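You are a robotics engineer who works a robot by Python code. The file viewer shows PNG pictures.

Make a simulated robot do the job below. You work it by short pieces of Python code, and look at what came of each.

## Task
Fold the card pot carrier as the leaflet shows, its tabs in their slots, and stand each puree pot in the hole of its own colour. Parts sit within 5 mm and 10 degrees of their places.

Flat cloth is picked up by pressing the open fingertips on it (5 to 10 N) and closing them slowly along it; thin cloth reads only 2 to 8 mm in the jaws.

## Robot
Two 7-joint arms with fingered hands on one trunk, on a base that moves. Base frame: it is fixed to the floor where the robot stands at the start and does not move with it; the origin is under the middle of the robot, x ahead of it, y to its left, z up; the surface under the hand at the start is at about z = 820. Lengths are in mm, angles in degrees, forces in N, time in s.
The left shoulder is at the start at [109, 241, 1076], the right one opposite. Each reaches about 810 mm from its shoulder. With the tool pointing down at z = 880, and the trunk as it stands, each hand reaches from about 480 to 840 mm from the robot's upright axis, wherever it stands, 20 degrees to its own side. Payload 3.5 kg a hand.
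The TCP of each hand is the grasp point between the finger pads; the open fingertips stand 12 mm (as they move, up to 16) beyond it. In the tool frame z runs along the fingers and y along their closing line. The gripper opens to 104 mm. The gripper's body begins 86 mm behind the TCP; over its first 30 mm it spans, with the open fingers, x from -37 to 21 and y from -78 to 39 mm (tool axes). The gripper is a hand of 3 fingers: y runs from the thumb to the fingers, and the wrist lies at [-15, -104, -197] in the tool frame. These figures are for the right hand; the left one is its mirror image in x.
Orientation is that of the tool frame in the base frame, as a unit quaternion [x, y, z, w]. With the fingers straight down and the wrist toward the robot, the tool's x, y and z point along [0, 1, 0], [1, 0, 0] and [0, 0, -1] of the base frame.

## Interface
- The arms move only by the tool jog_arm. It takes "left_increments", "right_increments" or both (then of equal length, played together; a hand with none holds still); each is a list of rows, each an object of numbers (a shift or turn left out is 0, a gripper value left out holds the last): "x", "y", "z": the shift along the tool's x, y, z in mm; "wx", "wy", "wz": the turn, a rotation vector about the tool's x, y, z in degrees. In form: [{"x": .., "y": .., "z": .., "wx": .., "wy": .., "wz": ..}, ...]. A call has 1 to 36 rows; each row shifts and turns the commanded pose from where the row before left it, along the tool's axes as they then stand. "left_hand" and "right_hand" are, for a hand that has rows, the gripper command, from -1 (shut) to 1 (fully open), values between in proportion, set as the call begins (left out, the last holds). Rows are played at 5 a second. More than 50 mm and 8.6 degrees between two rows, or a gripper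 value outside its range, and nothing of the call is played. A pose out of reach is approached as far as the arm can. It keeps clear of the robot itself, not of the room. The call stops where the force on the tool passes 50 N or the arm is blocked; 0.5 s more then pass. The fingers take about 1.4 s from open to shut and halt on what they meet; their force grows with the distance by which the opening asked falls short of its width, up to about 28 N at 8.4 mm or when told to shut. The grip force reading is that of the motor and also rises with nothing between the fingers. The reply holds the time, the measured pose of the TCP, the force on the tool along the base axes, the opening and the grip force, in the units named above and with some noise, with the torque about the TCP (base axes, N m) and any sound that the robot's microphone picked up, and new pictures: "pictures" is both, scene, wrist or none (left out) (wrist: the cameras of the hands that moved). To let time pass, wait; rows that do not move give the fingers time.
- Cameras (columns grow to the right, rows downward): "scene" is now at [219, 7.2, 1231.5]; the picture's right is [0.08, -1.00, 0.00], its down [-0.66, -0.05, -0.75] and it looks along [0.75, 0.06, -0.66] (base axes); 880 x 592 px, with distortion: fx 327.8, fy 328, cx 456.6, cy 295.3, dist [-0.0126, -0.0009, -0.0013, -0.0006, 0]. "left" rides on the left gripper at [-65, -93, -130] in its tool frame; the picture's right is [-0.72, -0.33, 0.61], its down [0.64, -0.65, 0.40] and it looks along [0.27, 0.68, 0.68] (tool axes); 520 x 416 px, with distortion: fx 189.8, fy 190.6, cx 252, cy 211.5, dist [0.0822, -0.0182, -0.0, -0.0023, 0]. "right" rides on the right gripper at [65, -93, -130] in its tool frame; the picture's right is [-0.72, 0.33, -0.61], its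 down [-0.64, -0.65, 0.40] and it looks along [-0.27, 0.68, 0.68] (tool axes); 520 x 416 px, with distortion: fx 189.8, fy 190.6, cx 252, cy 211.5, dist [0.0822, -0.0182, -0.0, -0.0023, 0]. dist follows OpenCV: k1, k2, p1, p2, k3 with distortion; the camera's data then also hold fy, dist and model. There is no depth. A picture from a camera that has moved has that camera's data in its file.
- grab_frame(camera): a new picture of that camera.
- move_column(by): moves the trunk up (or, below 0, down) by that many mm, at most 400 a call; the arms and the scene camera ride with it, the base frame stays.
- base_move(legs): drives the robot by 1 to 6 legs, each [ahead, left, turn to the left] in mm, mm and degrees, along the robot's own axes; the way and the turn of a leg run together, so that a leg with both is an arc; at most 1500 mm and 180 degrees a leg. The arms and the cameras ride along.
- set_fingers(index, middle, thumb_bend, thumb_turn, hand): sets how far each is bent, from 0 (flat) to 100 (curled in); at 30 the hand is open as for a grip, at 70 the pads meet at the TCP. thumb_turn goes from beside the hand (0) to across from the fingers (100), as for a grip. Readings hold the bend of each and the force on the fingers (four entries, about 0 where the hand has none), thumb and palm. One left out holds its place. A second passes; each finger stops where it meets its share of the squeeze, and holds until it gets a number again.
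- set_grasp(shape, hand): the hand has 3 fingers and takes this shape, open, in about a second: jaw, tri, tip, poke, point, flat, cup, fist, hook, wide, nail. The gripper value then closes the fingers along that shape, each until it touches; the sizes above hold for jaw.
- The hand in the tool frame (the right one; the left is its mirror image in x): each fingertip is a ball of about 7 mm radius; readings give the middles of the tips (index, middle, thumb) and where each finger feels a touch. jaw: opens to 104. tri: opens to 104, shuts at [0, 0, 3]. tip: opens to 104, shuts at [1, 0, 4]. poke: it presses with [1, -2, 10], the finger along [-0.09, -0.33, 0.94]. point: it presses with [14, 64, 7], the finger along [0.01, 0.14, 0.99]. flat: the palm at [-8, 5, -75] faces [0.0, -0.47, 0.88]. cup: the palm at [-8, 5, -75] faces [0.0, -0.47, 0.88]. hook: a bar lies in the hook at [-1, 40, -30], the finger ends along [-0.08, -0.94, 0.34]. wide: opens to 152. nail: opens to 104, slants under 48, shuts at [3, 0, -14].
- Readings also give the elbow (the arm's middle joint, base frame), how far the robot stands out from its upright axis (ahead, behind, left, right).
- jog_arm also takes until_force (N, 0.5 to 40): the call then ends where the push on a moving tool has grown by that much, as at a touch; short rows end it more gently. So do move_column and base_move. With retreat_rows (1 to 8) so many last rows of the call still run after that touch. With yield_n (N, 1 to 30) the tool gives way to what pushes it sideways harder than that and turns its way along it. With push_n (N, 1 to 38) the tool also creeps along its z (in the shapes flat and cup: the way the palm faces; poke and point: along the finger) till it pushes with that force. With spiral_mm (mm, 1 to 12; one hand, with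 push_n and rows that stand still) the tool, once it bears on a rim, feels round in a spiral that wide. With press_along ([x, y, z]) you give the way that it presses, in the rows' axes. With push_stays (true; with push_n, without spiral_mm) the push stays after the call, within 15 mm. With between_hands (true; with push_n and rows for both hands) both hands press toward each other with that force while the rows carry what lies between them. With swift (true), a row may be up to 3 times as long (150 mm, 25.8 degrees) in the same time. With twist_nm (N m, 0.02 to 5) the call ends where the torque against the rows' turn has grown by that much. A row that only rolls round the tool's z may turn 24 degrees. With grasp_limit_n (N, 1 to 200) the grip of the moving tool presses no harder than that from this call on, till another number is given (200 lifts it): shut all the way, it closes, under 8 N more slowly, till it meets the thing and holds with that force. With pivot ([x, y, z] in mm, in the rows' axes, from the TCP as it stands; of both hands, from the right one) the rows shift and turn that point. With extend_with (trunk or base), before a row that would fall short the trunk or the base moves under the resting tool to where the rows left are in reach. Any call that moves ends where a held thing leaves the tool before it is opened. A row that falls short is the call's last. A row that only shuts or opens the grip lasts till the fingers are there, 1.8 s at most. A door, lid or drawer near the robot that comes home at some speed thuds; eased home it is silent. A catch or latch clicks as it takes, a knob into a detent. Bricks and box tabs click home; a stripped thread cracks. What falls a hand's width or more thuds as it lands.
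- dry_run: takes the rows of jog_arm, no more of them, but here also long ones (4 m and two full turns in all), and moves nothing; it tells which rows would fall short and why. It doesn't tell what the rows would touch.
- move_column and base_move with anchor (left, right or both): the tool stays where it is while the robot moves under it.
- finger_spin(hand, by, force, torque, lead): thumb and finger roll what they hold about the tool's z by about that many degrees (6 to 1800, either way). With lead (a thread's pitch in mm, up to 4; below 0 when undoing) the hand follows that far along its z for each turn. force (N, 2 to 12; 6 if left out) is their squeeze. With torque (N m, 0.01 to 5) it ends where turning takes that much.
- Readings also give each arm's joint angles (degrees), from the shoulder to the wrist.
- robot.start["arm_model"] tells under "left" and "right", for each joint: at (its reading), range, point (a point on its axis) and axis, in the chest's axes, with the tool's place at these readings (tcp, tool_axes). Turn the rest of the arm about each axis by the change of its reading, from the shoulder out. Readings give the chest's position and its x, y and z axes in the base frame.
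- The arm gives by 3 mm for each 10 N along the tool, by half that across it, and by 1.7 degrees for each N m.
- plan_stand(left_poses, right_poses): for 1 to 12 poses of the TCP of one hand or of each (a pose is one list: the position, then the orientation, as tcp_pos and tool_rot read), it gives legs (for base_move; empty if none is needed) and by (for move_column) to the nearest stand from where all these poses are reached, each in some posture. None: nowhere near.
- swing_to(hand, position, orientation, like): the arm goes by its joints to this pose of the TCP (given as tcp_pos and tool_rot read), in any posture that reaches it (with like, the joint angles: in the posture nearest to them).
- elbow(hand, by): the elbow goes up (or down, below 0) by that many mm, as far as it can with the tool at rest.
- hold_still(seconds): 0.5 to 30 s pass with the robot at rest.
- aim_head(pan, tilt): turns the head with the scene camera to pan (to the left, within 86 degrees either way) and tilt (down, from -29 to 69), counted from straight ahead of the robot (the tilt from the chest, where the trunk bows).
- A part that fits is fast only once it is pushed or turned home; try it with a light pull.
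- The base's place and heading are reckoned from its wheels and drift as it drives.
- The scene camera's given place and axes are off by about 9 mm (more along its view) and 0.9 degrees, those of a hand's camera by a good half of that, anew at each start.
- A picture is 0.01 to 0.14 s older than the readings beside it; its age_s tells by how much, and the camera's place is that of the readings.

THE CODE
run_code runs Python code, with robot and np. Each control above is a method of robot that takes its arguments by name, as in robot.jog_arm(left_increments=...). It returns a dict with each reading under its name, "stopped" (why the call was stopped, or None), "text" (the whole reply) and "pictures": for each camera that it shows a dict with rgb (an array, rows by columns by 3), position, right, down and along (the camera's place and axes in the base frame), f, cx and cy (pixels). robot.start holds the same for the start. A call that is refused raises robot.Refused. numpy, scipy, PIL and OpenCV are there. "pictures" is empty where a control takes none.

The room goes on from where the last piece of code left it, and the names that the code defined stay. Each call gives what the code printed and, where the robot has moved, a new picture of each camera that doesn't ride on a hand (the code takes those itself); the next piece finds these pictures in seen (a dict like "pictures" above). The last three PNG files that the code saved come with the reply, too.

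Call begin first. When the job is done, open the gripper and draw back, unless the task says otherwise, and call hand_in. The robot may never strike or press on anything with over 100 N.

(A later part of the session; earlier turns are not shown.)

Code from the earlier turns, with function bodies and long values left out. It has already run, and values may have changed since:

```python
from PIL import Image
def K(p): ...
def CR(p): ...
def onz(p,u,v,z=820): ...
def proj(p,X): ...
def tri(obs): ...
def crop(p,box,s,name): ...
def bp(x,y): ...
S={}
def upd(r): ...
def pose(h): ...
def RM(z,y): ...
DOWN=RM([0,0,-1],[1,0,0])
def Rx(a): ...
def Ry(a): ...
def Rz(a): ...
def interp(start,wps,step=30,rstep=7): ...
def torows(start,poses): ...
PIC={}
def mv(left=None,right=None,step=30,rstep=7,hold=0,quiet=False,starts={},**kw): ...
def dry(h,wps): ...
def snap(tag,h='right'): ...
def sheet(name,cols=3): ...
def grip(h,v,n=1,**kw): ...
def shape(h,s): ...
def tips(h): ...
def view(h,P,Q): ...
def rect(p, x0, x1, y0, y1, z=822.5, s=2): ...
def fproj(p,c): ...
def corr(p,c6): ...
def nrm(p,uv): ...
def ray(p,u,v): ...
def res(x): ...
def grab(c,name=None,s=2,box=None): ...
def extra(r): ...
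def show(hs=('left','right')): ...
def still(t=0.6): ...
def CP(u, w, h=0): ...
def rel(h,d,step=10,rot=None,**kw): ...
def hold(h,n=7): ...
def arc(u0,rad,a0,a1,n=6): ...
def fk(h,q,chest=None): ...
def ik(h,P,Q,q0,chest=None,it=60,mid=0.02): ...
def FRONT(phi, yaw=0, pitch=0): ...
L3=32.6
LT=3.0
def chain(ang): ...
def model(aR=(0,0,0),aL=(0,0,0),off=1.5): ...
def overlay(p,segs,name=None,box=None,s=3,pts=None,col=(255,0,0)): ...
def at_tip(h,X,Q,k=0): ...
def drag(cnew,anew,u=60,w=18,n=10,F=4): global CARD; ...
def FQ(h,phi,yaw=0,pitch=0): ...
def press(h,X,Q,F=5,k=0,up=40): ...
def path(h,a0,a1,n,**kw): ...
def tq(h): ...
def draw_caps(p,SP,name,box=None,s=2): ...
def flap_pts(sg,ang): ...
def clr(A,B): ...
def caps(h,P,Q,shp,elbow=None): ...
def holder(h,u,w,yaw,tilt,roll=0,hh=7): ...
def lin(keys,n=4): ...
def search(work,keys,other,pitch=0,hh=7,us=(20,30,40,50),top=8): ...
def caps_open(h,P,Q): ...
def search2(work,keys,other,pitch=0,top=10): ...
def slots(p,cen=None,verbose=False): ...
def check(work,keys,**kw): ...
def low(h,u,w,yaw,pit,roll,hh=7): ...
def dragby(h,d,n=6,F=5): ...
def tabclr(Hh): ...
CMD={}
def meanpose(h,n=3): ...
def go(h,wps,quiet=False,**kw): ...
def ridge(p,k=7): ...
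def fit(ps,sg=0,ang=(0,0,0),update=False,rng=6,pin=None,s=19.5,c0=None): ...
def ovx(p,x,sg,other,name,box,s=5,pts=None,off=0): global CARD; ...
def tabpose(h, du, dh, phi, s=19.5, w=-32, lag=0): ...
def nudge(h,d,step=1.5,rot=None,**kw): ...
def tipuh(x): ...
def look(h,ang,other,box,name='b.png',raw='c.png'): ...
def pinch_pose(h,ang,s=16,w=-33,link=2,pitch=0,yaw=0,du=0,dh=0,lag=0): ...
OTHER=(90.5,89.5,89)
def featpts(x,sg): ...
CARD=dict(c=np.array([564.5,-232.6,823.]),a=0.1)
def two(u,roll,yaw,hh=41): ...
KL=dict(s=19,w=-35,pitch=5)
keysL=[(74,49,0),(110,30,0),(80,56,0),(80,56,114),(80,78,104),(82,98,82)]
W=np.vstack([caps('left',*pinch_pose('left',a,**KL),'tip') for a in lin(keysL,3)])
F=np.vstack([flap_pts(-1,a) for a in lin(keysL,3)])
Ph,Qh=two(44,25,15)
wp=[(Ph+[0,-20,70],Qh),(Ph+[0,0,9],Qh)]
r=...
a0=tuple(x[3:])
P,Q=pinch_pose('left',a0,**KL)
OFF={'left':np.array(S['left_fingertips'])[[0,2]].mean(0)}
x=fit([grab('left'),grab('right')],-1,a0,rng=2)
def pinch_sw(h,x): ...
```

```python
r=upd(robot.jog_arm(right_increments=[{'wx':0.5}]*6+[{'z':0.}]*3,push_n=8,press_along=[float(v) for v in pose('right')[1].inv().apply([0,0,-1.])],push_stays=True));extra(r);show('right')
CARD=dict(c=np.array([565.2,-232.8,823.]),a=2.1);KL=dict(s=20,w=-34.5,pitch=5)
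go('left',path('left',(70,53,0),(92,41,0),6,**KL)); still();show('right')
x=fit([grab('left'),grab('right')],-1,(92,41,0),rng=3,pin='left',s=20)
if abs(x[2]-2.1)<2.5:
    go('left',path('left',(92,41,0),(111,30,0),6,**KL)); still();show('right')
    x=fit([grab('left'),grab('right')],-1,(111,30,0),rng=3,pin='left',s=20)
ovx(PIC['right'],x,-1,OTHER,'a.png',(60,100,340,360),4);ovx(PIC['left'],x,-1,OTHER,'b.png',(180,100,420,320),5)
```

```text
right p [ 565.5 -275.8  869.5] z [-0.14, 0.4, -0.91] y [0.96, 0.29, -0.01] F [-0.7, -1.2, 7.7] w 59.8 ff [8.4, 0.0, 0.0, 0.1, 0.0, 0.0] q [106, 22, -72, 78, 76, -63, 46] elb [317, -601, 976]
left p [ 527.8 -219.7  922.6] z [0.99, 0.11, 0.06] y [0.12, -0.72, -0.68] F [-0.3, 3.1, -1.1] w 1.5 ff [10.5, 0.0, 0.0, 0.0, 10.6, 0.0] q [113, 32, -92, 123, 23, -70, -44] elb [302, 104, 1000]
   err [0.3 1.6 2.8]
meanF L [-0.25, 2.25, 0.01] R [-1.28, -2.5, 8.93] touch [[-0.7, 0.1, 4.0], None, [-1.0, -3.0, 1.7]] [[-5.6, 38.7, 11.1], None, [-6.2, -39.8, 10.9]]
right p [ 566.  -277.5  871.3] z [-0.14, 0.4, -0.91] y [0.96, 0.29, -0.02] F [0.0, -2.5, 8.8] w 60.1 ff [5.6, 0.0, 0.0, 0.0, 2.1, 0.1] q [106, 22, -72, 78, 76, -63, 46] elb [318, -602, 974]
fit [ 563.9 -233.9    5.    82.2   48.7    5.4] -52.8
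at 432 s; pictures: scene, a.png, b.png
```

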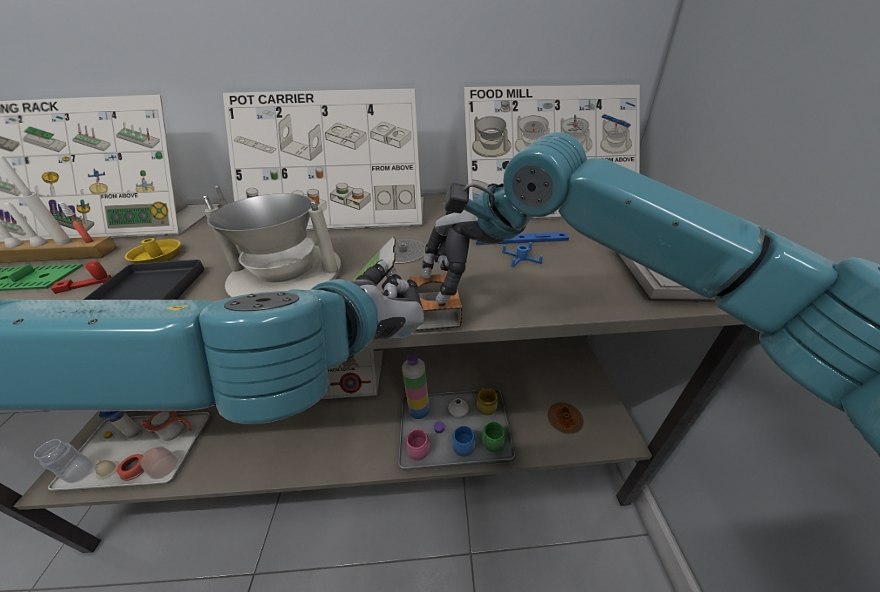

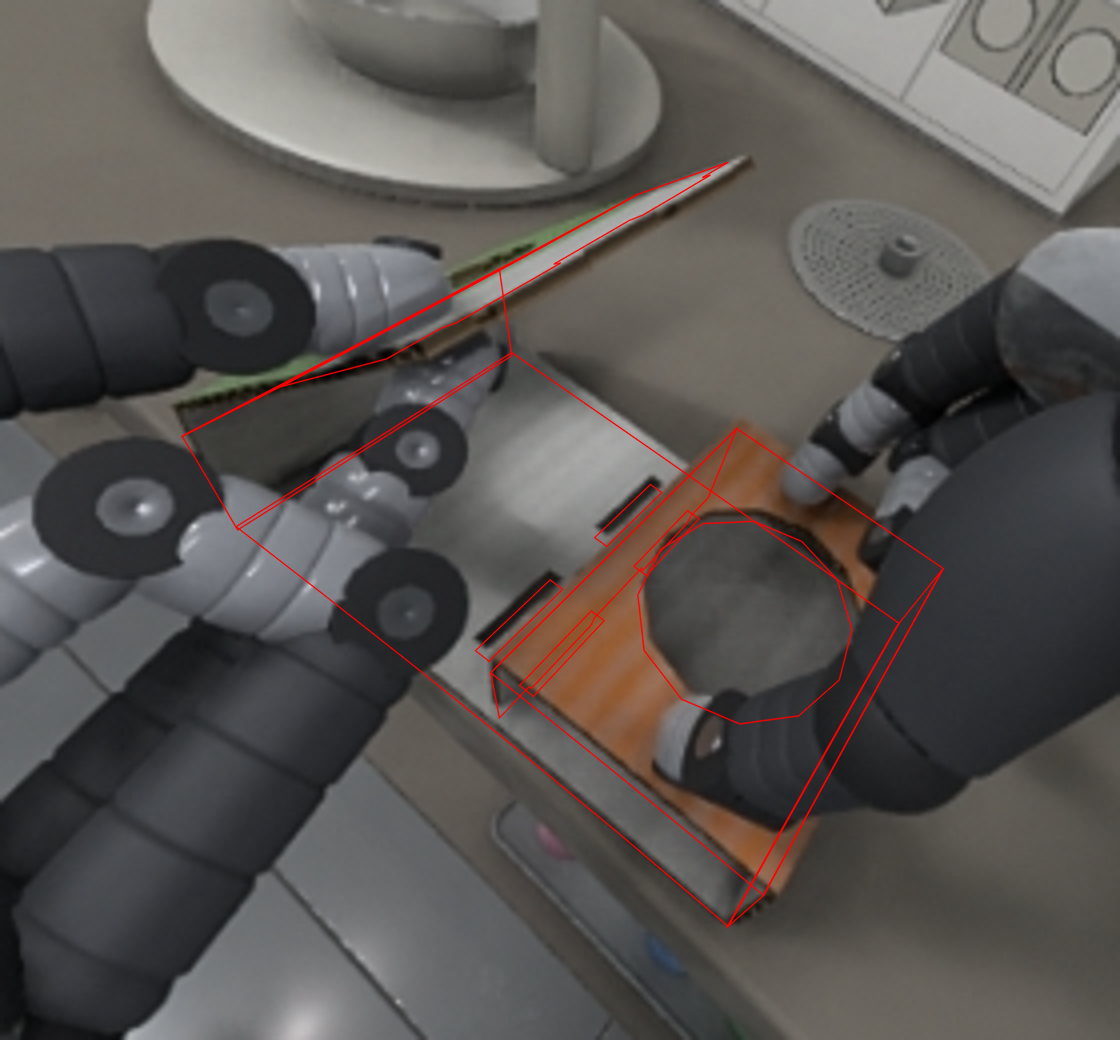

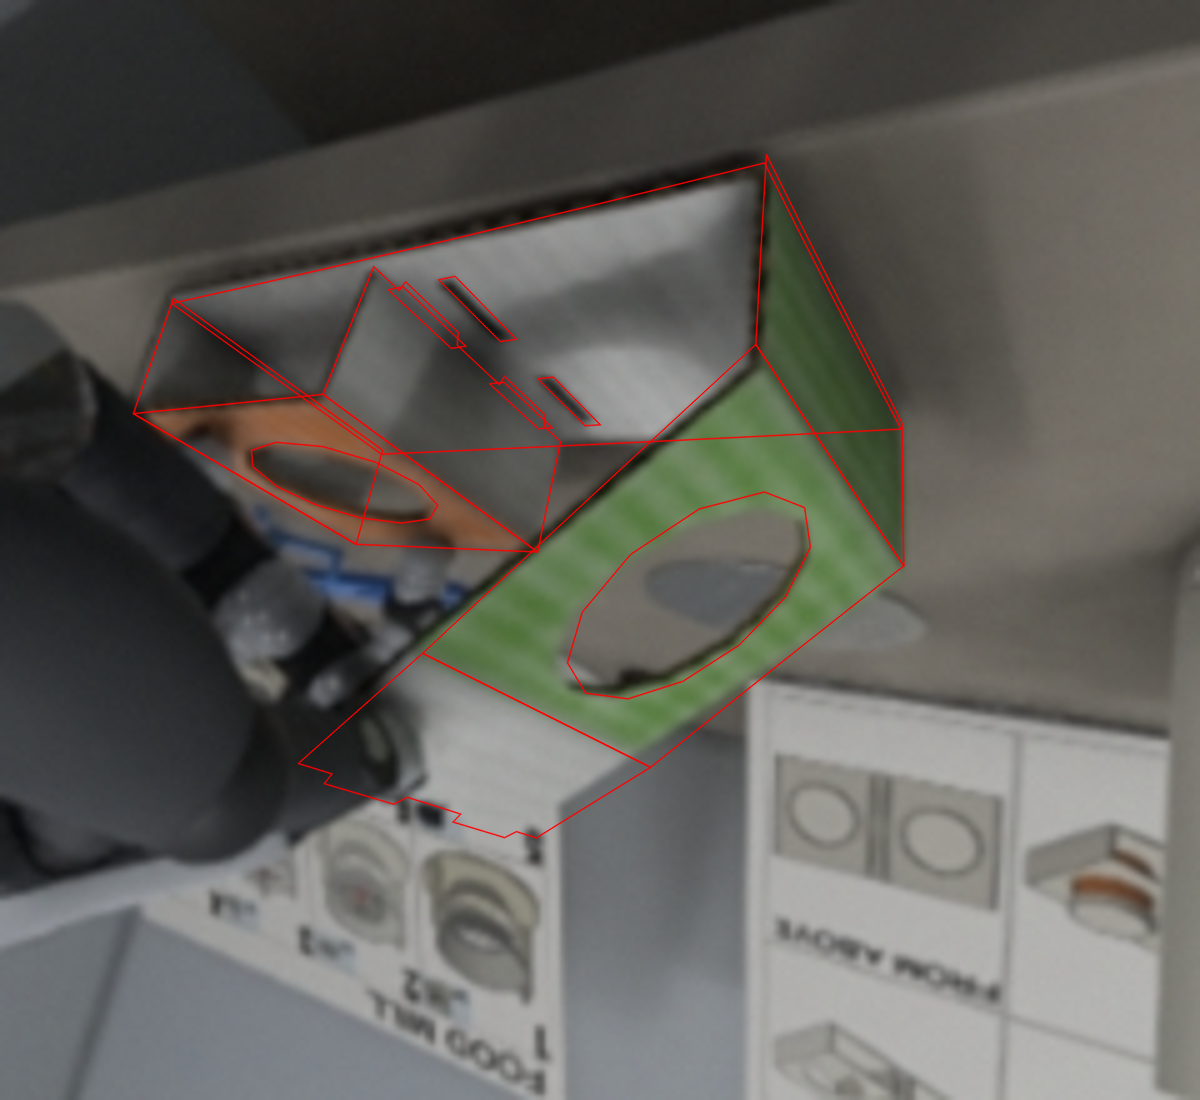

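```python
go('left',path('left',(92,41,0),(73,70,0),6,**KL)); still()
x=fit([grab('left'),grab('right')],-1,(73,70,0),rng=3,pin='left',s=20,update=True)
print(pinch_sw('left',x))
keysL=[(73,70,0),(72,78,40),(72,76,114)]
RB=flap_pts(1,OTHER);print([(clr(caps('left',*pinch_pose('left',a,**KL),'tip'),RB),clr(flap_pts(-1,a),RB)) for a in lin(keysL,3)])
go('left',path('left',(73,70,0),(72,78,50),9,**KL)); still()
x=fit([grab('left'),grab('right')],-1,(72,78,45),rng=3,pin='left',s=20)
ovx(PIC['right'],x,-1,OTHER,'a.png',(60,100,340,360),4);ovx(PIC['left'],x,-1,OTHER,'b.png',(180,100,420,320),5)
```

```text
>> stopped in row 6 (right hand): the held thing left the tool; the commanded pose is now the measured one
left p [ 526.8 -219.9  910.4] z [0.99, 0.09, 0.07] y [0.11, -0.61, -0.78] F [2.6, -0.6, -0.5] w 0.7 ff [10.5, 0.0, 0.1, 0.0, 10.3, 0.0] q [116, 29, -96, 122, 27, -73, -49] elb [303, 93, 1014]
   err [-0.6  0.4  4. ]
meanF L [1.58, -0.44, 0.13] R [-3.31, -1.24, 8.32] touch [[-0.8, 1.2, 3.9], None, [0.6, -3.4, 1.9]] [[-4.4, 36.8, 10.7], None, None]
fit [ 565.5 -232.3    3.3   80.2   59.8    0.4] -60.8
(np.float64(18.9), np.float64(-35.0), np.float64(0.5))
[(21, 53), (15, 46), (10, 36), (12, 24), (16, 12), (18, 15), (18, 29)]
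left p [ 528.8 -225.7  880. ] z [1.0, 0.02, 0.08] y [0.07, 0.35, -0.94] F [3.4, -2.0, 0.0] w 0.6 ff [11.2, 0.1, 0.0, 0.0, 11.7, 0.1] q [126, 6, -112, 107, 46, -94, -83] elb [318, -23, 1061]
   err [ 1.  -0.4  0.8]
meanF L [3.07, -2.61, 0.37] R [-2.25, 1.48, 8.22] touch [[-5.3, 0.7, 3.4], None, [-1.2, -4.3, 2.1]] [[-5.0, 38.9, 11.3], None, None]
fit [ 567.  -229.9    0.4   72.4   83.7   31.3] -39.2
at 439 s; pictures: scene, a.png, b.png
```

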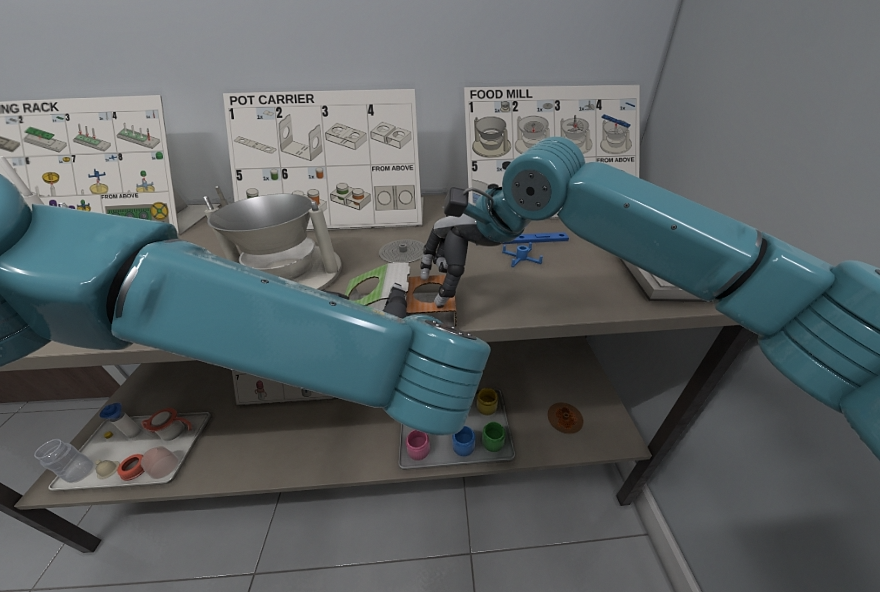

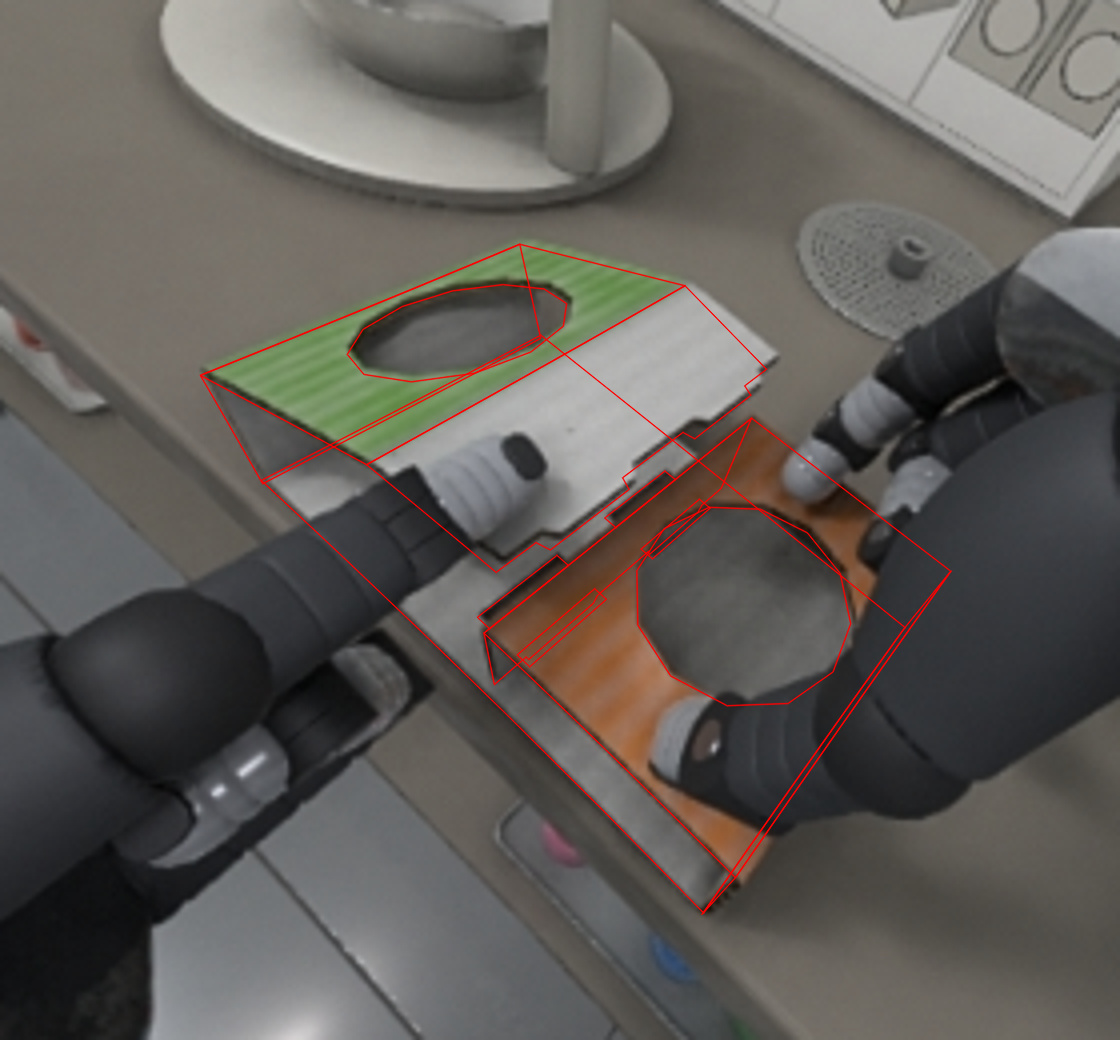

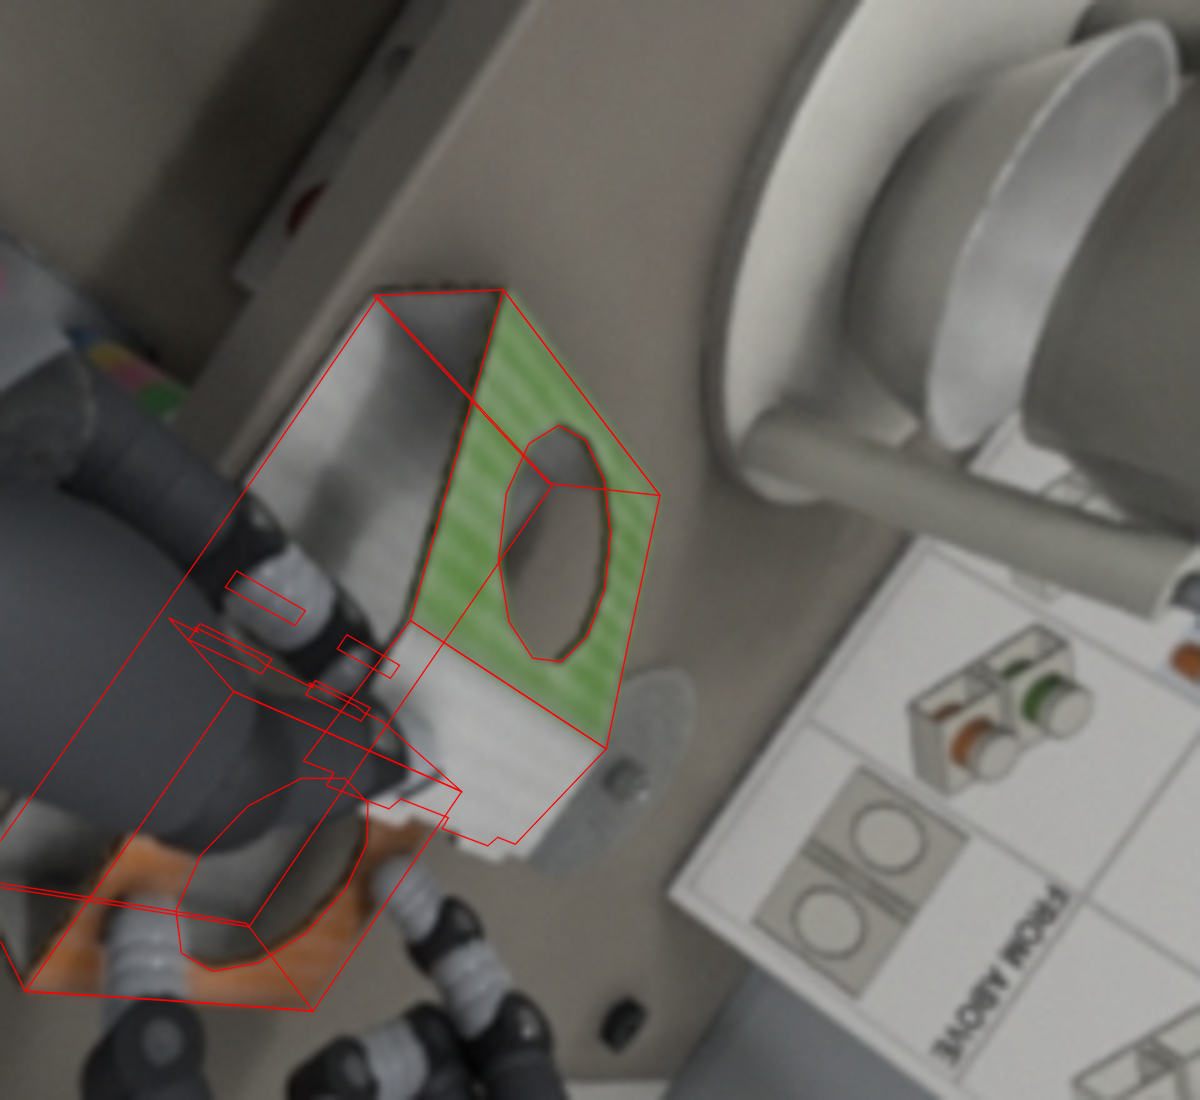

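```python
def bal(d): 
    r=upd(robot.jog_arm(right_increments=[{'wx':d/2}]*2+[{'z':0.}]*3,push_n=8,press_along=[float(v) for v in pose('right')[1].inv().apply([0,0,-1.])],push_stays=True));extra(r);print(S['right_finger forces'],S['right_force'])
bal(-1.0)
CARD=dict(c=np.array([566.6,-231,823.]),a=1.0)
OFF={'left':np.array(S['left_fingertips'])[[0,2]].mean(0)};print(OFF);KL=dict(s=19,w=-34.5,pitch=5)
r=go('left',path('left',(72,76,42),(72,70,80),7,lag=10,**KL)); still()
x=fit([grab('left'),grab('right')],-1,(72,70,80),rng=3,pin='left',s=19)
if not r['stopped']:
    r=go('left',path('left',(72,70,80),(73,68,108),5,lag=10,**KL)); still()
    x=fit([grab('left'),grab('right')],-1,(73,68,108),rng=3,pin='left',s=19)
print(pinch_sw('left',x),S['right_finger forces'])
ovx(PIC['right'],x,-1,OTHER,'a.png',(60,100,340,360),4);ovx(PIC['left'],x,-1,OTHER,'b.png',(180,130,400,340),5)
```

```text
[5.9, 0.0, 0.0, 0.0, 2.9, 0.0] [-1.4, -0.3, 8.9]
{'left': array([-2.8, -2.5,  3.3])}
left p [ 528.6 -213.   879.5] z [1.0, -0.06, 0.06] y [0.08, 0.78, -0.62] F [-1.8, -1.4, -0.2] w 0.1 ff [11.3, 0.0, 0.0, 0.1, 12.1, 0.1] q [130, -1, -123, 104, 49, -102, -102] elb [317, -59, 1079]
   err [-0.1 -0.9 -0.6]
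meanF L [-1.28, -1.43, 0.09] R [-0.23, 0.56, 8.63] touch [[-5.0, 1.0, 4.7], None, [-1.3, -3.6, 3.2]] [[-4.4, 39.1, 11.2], None, [-6.2, -40.6, 10.3]]
fit [ 567.1 -228.3    0.1   75.6   68.5   80.8] -42.4
left p [ 529.5 -202.3  876. ] z [1.0, -0.07, 0.02] y [0.08, 0.98, -0.19] F [0.0, -2.3, 0.2] w 2.1 ff [12.4, 0.0, 0.1, 0.0, 11.8, 0.0] q [125, -3, -125, 102, 40, -115, -124] elb [327, -68, 1044]
   err [ 1.   0.6 -0.8]
meanF L [0.92, -1.43, 0.36] R [0.76, -0.17, 7.99] touch [[-3.5, 0.5, 4.2], None, [-0.7, -2.8, 1.2]] [[-5.0, 38.9, 11.2], None, [-4.3, -39.8, 10.7]]
fit [ 567.1 -228.     0.1   75.1   67.9  110.4] -57.8
(np.float64(18.7), np.float64(-34.8), np.float64(0.8)) [3.7, 0.1, 0.0, 0.0, 4.9, 0.0]
at 445 s; pictures: scene, a.png, b.png
```

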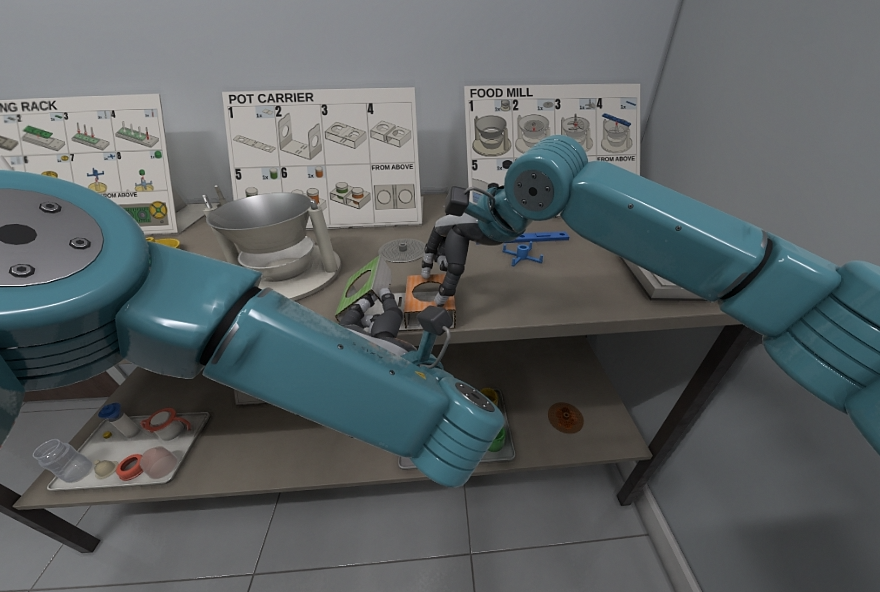

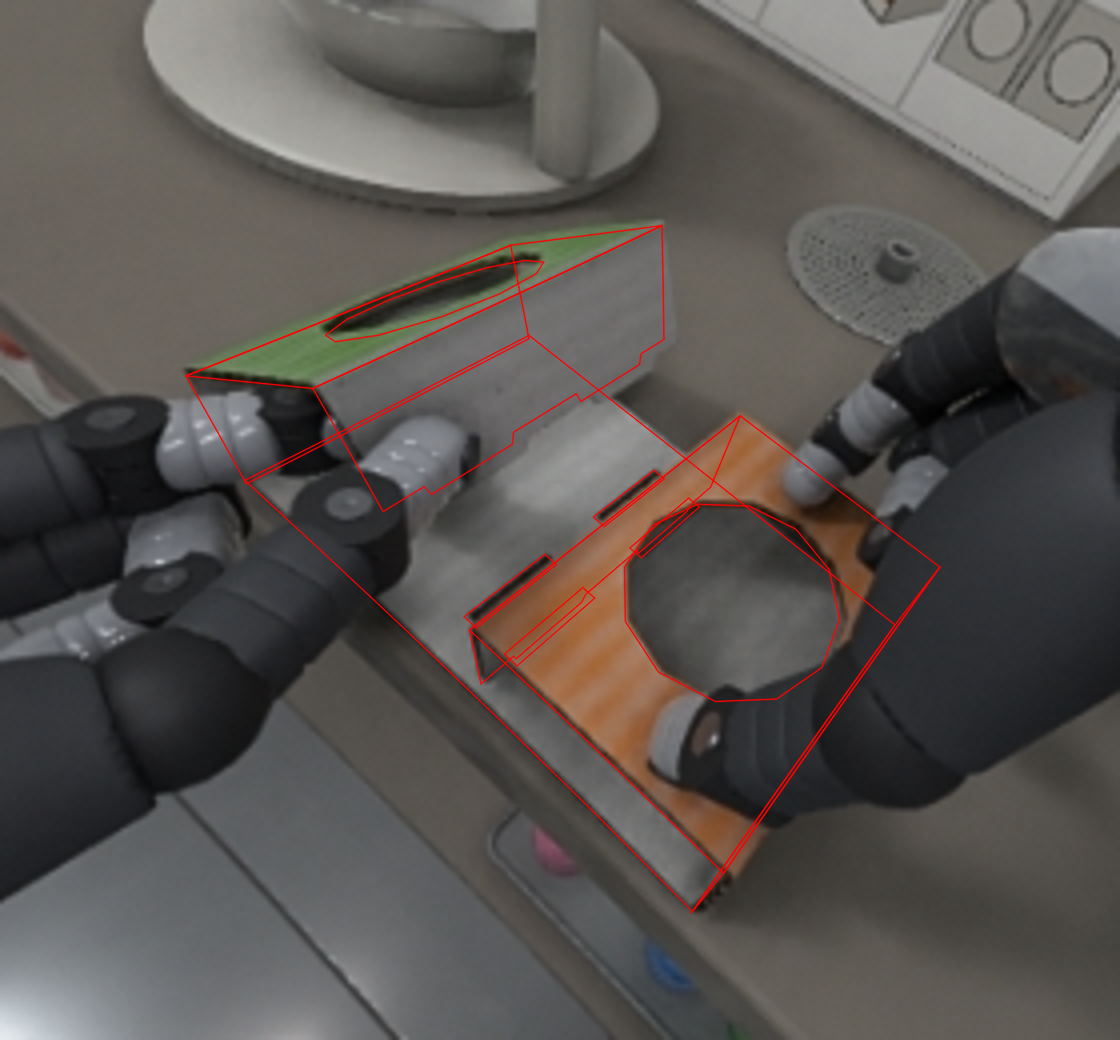

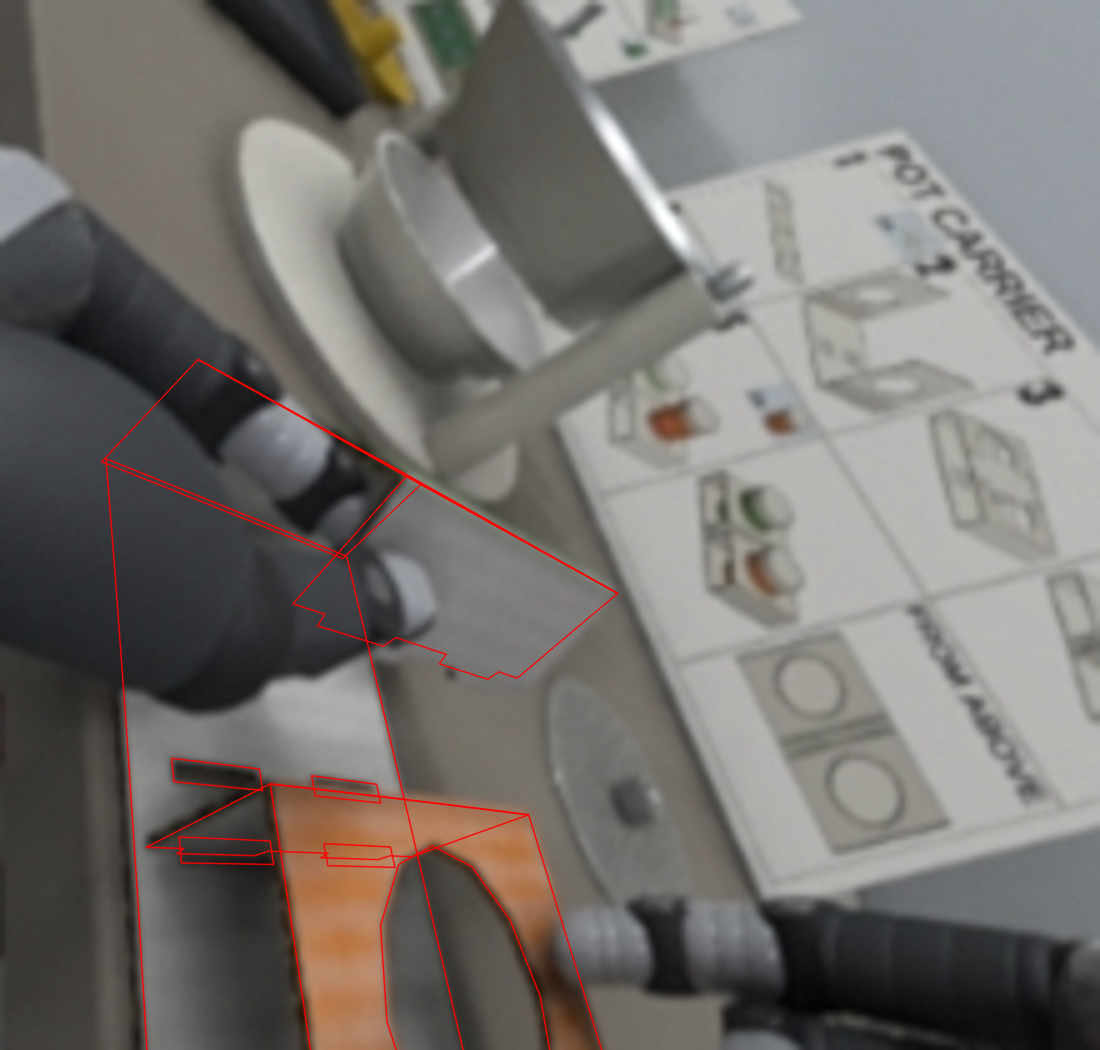

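```python
CARD=dict(c=np.array([567.1,-229.3,823.]),a=0.3)
OFF={'left':np.array(S['left_fingertips'])[[0,2]].mean(0)};print(OFF)
def tabpose(h,du,dh,phi,s=19,w=-34.8,lag=0,pitch=5):
    sg=1 if h=='right' else -1;d=np.array([np.cos(np.radians(phi)),np.sin(np.radians(phi))])
    q=np.array([7.3+du,dh])-d*(L3+LT-s);Q=FQ(h,phi+lag,0,pitch)
    return CP(sg*q[0],w,q[1])-Q.apply(OFF[h]),Q
wp=[tabpose('left',8,18,258,lag=3),tabpose('left',4,7,258,lag=3)]
RB=flap_pts(1,OTHER)
print([(clr(Wk,RB),round(tabclr(Wk).min())) for P_,Q_ in wp+[tabpose('left',0,-3,258,lag=3)] for Wk in [caps('left',P_,Q_,'tip')]])
r=dry('left',wp+[tabpose('left',0,-3,262,lag=3)])
if 'every row' in r['text']:
    go('left',wp,step=4,rstep=3); still()
def look2(ang):
    x=fit([grab('left'),grab('right')],-1,ang,rng=2,pin='left',s=18.7);print('tab',tipuh(x),pinch_sw('left',x))
    ovx(PIC['right'],x,-1,OTHER,'a.png',(120,160,280,320),7,off=-1.5);ovx(PIC['left'],x,-1,OTHER,'b.png',(190,190,320,310),8,off=-1.5)
    a=[np.array(Image.fromarray(PIC[h]['rgb']).crop(b).resize((900,900),Image.BICUBIC)).astype(float) for h,b in (('right',(140,180,260,300)),('left',(190,200,310,320)))]
    Image.fromarray(np.hstack([np.clip((i/np.percentile(i,99))**0.85*255,0,255).astype('u1') for i in a])).save('c.png');return x
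x=look2((74,97,87))
```

```text
{'left': array([-2.5, -1.5,  2.8])}
[(6, 12), (3, 5), (0, 2)]
every row is in reach
left fingertips at the last pose, as now bent (base frame): [[534.0, -214.0, 837.0], [471.0, -217.0, 826.0], [531.0, -227.0, 837.0]]
left p [ 530.8 -213.4  845. ] z [1.0, -0.09, 0.02] y [0.09, 0.98, -0.16] F [0.2, 1.4, 1.3] w 1.8 ff [10.9, 0.1, 0.0, 0.1, 10.6, 0.0] q [120, -6, -129, 97, 38, -115, -123] elb [326, -88, 1016]
   err [1.2 0.1 1.4]
meanF L [0.16, 1.13, 0.15] R [-0.22, -0.57, 7.76] touch [[-3.2, 1.7, 5.0], None, [-0.6, -3.6, 1.6]] [[-4.9, 38.3, 11.9], None, [-3.7, -40.8, 11.3]]
fit [ 567.3 -228.9   -0.4   75.9   97.5   87.2] -50.8
tab [10.9  4.4] (np.float64(15.8), np.float64(-33.4), np.float64(0.1))
at 448 s; pictures: scene, a.png, b.png, c.png
```

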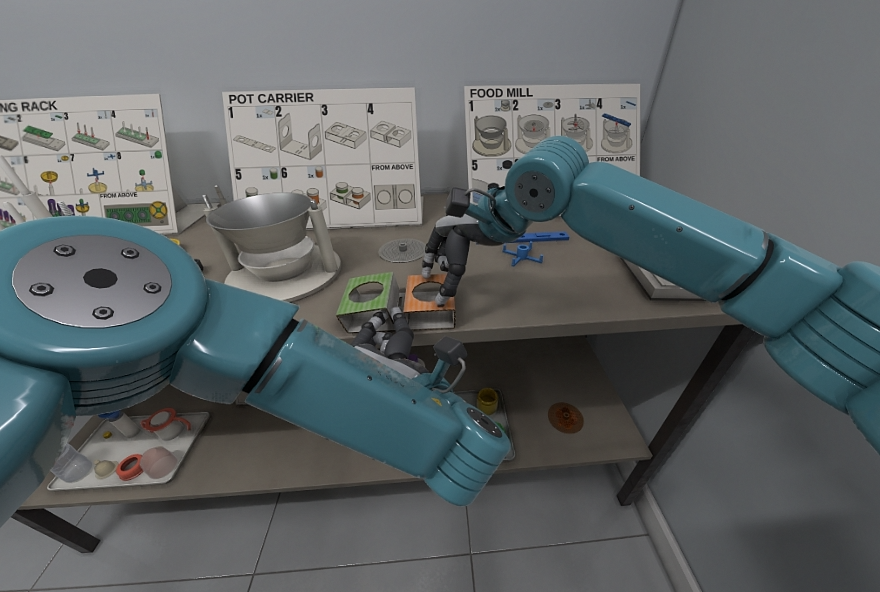

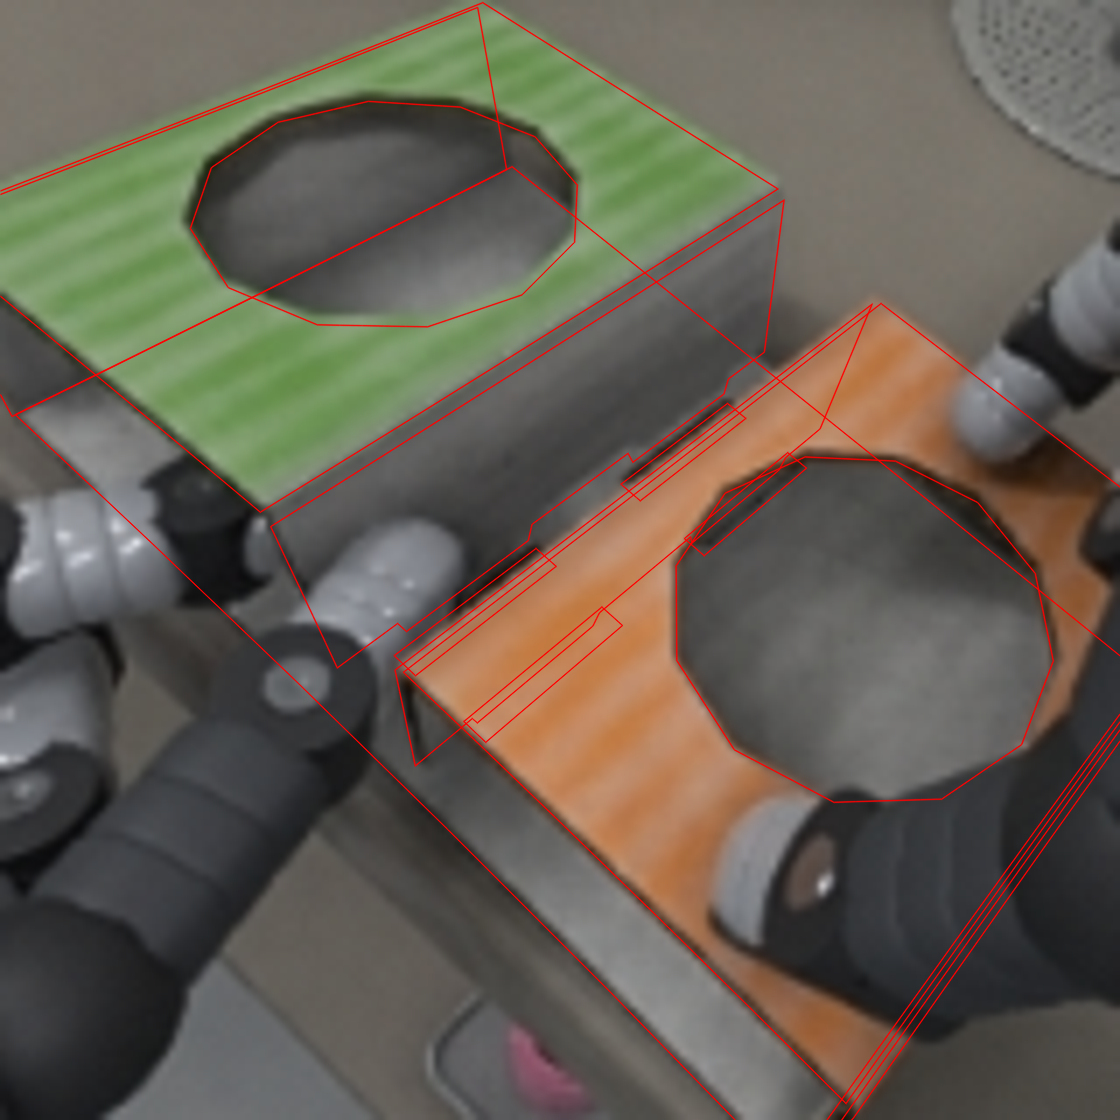

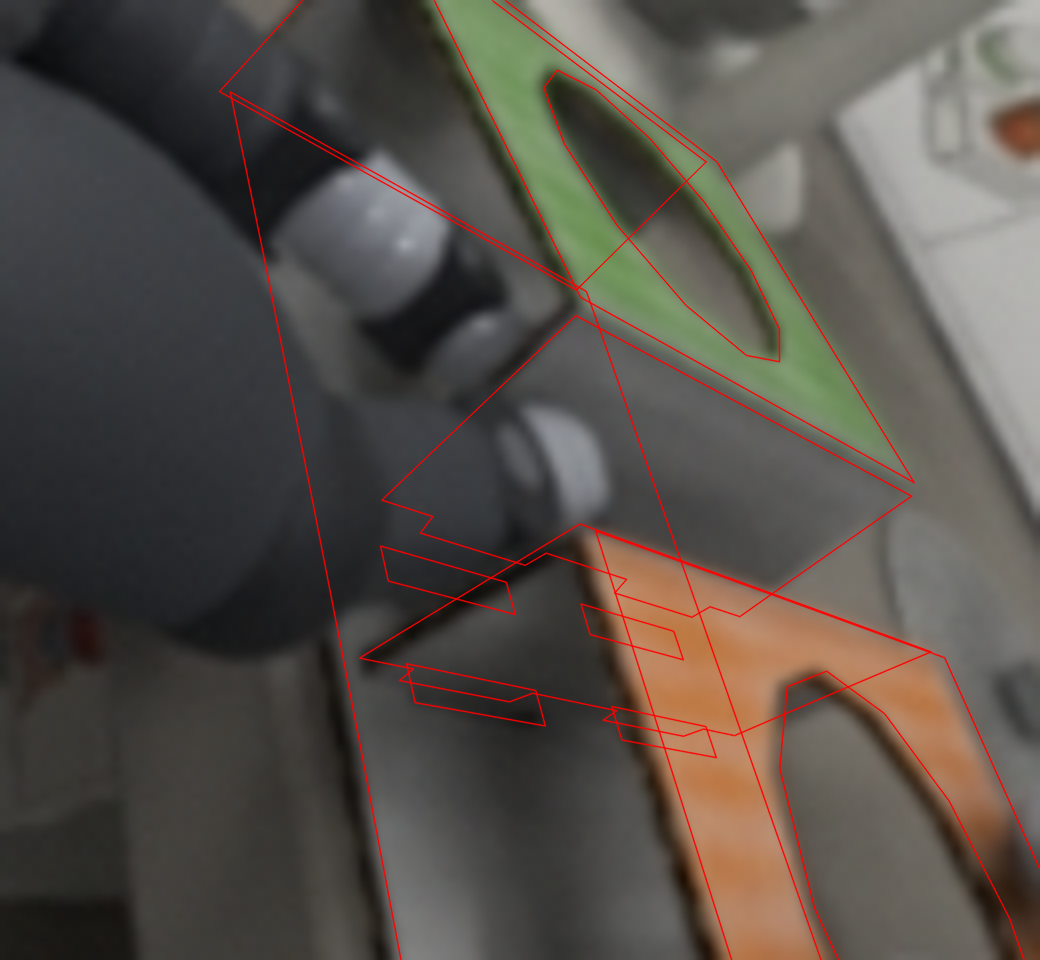

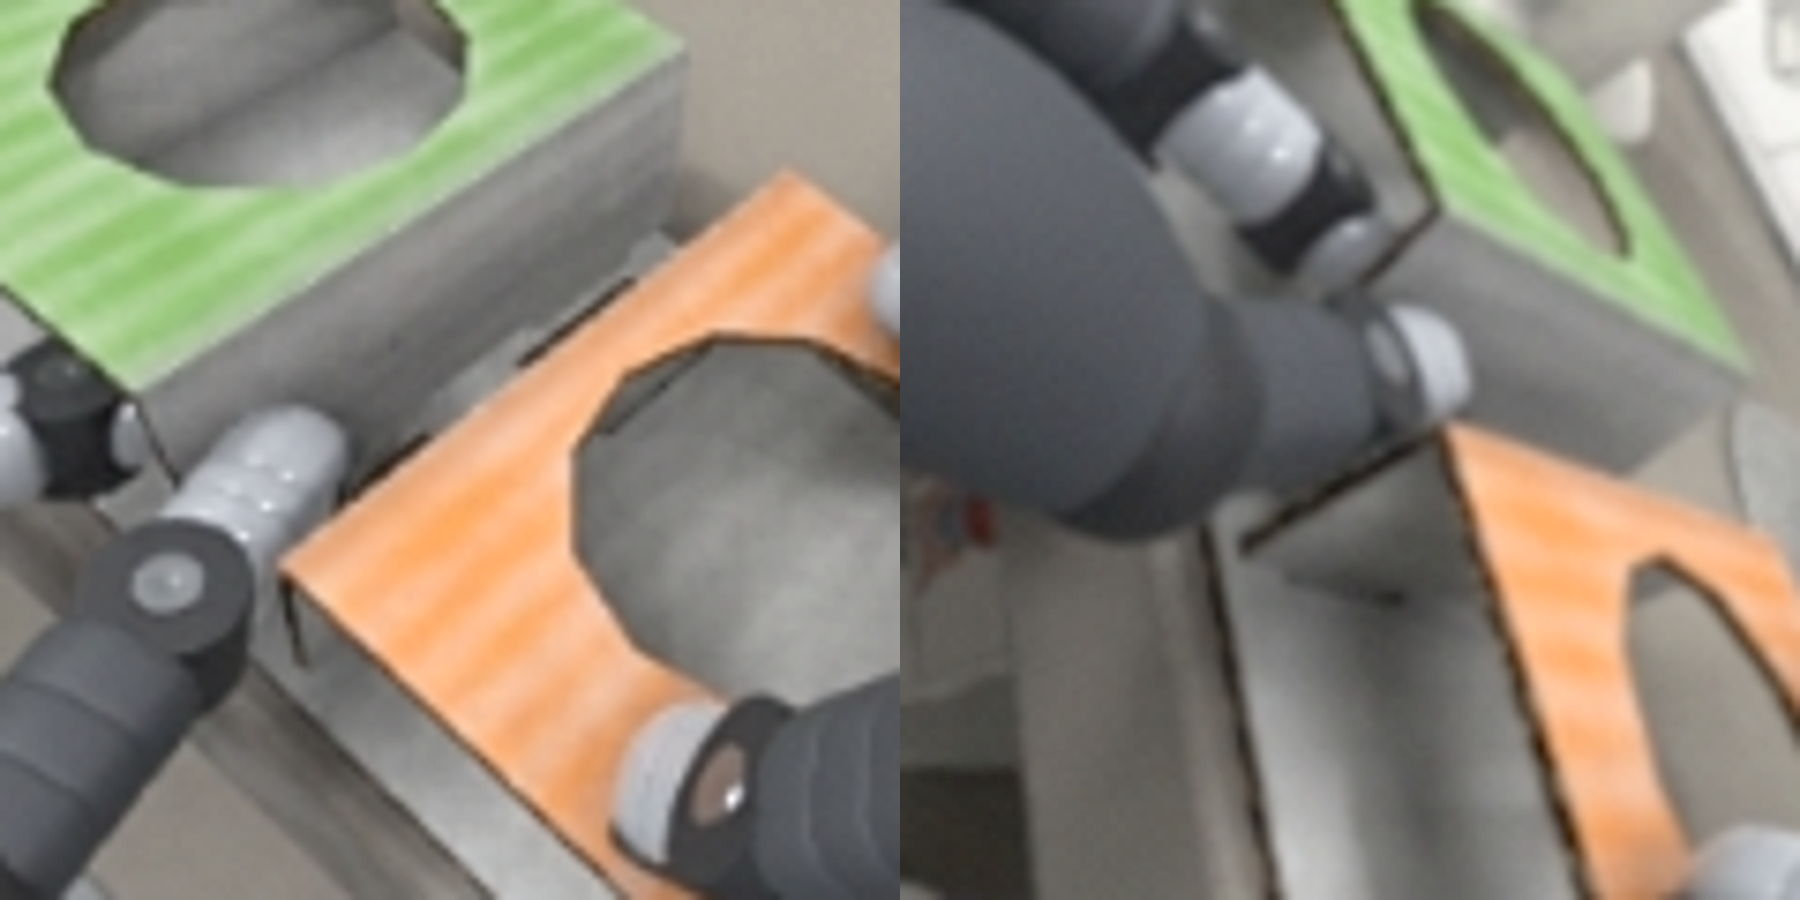

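```python
r=nudge('left',[0,-3,-2.5],hold=3);print(r.get('left_mean force'))
for i in range(5):
    r=nudge('left',[0,0,-1.4],hold=3,quiet=True)
    print(pose('left')[0],r.get('left_mean force'),S['left_finger forces'])
    if r['stopped'] or r['left_mean force'][2]>2.5 or 'click' in r['text']: break
x=look2((80,99,82))
```

```text
left p [ 530.  -214.3  843.9] z [1.0, -0.08, 0.02] y [0.09, 0.98, -0.16] F [-0.9, 4.0, 1.4] w 1.6 ff [12.2, 0.0, 0.1, 0.0, 15.3, 0.0] q [120, -7, -129, 96, 38, -115, -123] elb [324, -87, 1019]
   err [0.4 2.2 2.8]
[-1.1, 4.28, 1.7]
[ 531.1 -215.5  841.7] [-1.58, 3.07, 2.22] [11.5, 0.0, 0.0, 0.1, 15.1, 0.1]
[ 530.4 -213.9  839.9] [-1.77, 2.98, 1.98] [11.4, 0.0, 0.0, 0.0, 15.4, 0.0]
[ 530.2 -215.9  838.7] [-1.71, 2.6, 1.83] [11.6, 0.0, 0.1, 0.0, 14.8, 0.1]
[ 530.  -216.   838.3] [0.1, 2.09, 4.51] [11.3, 0.0, 0.1, 0.1, 14.7, 0.1]
fit [ 566.6 -229.2    0.1   79.4   98.9   84.3] -55.4
tab [ 9.7 -1.3] (np.float64(15.8), np.float64(-33.4), np.float64(0.1))
at 453 s; pictures: scene, a.png, b.png, c.png
```

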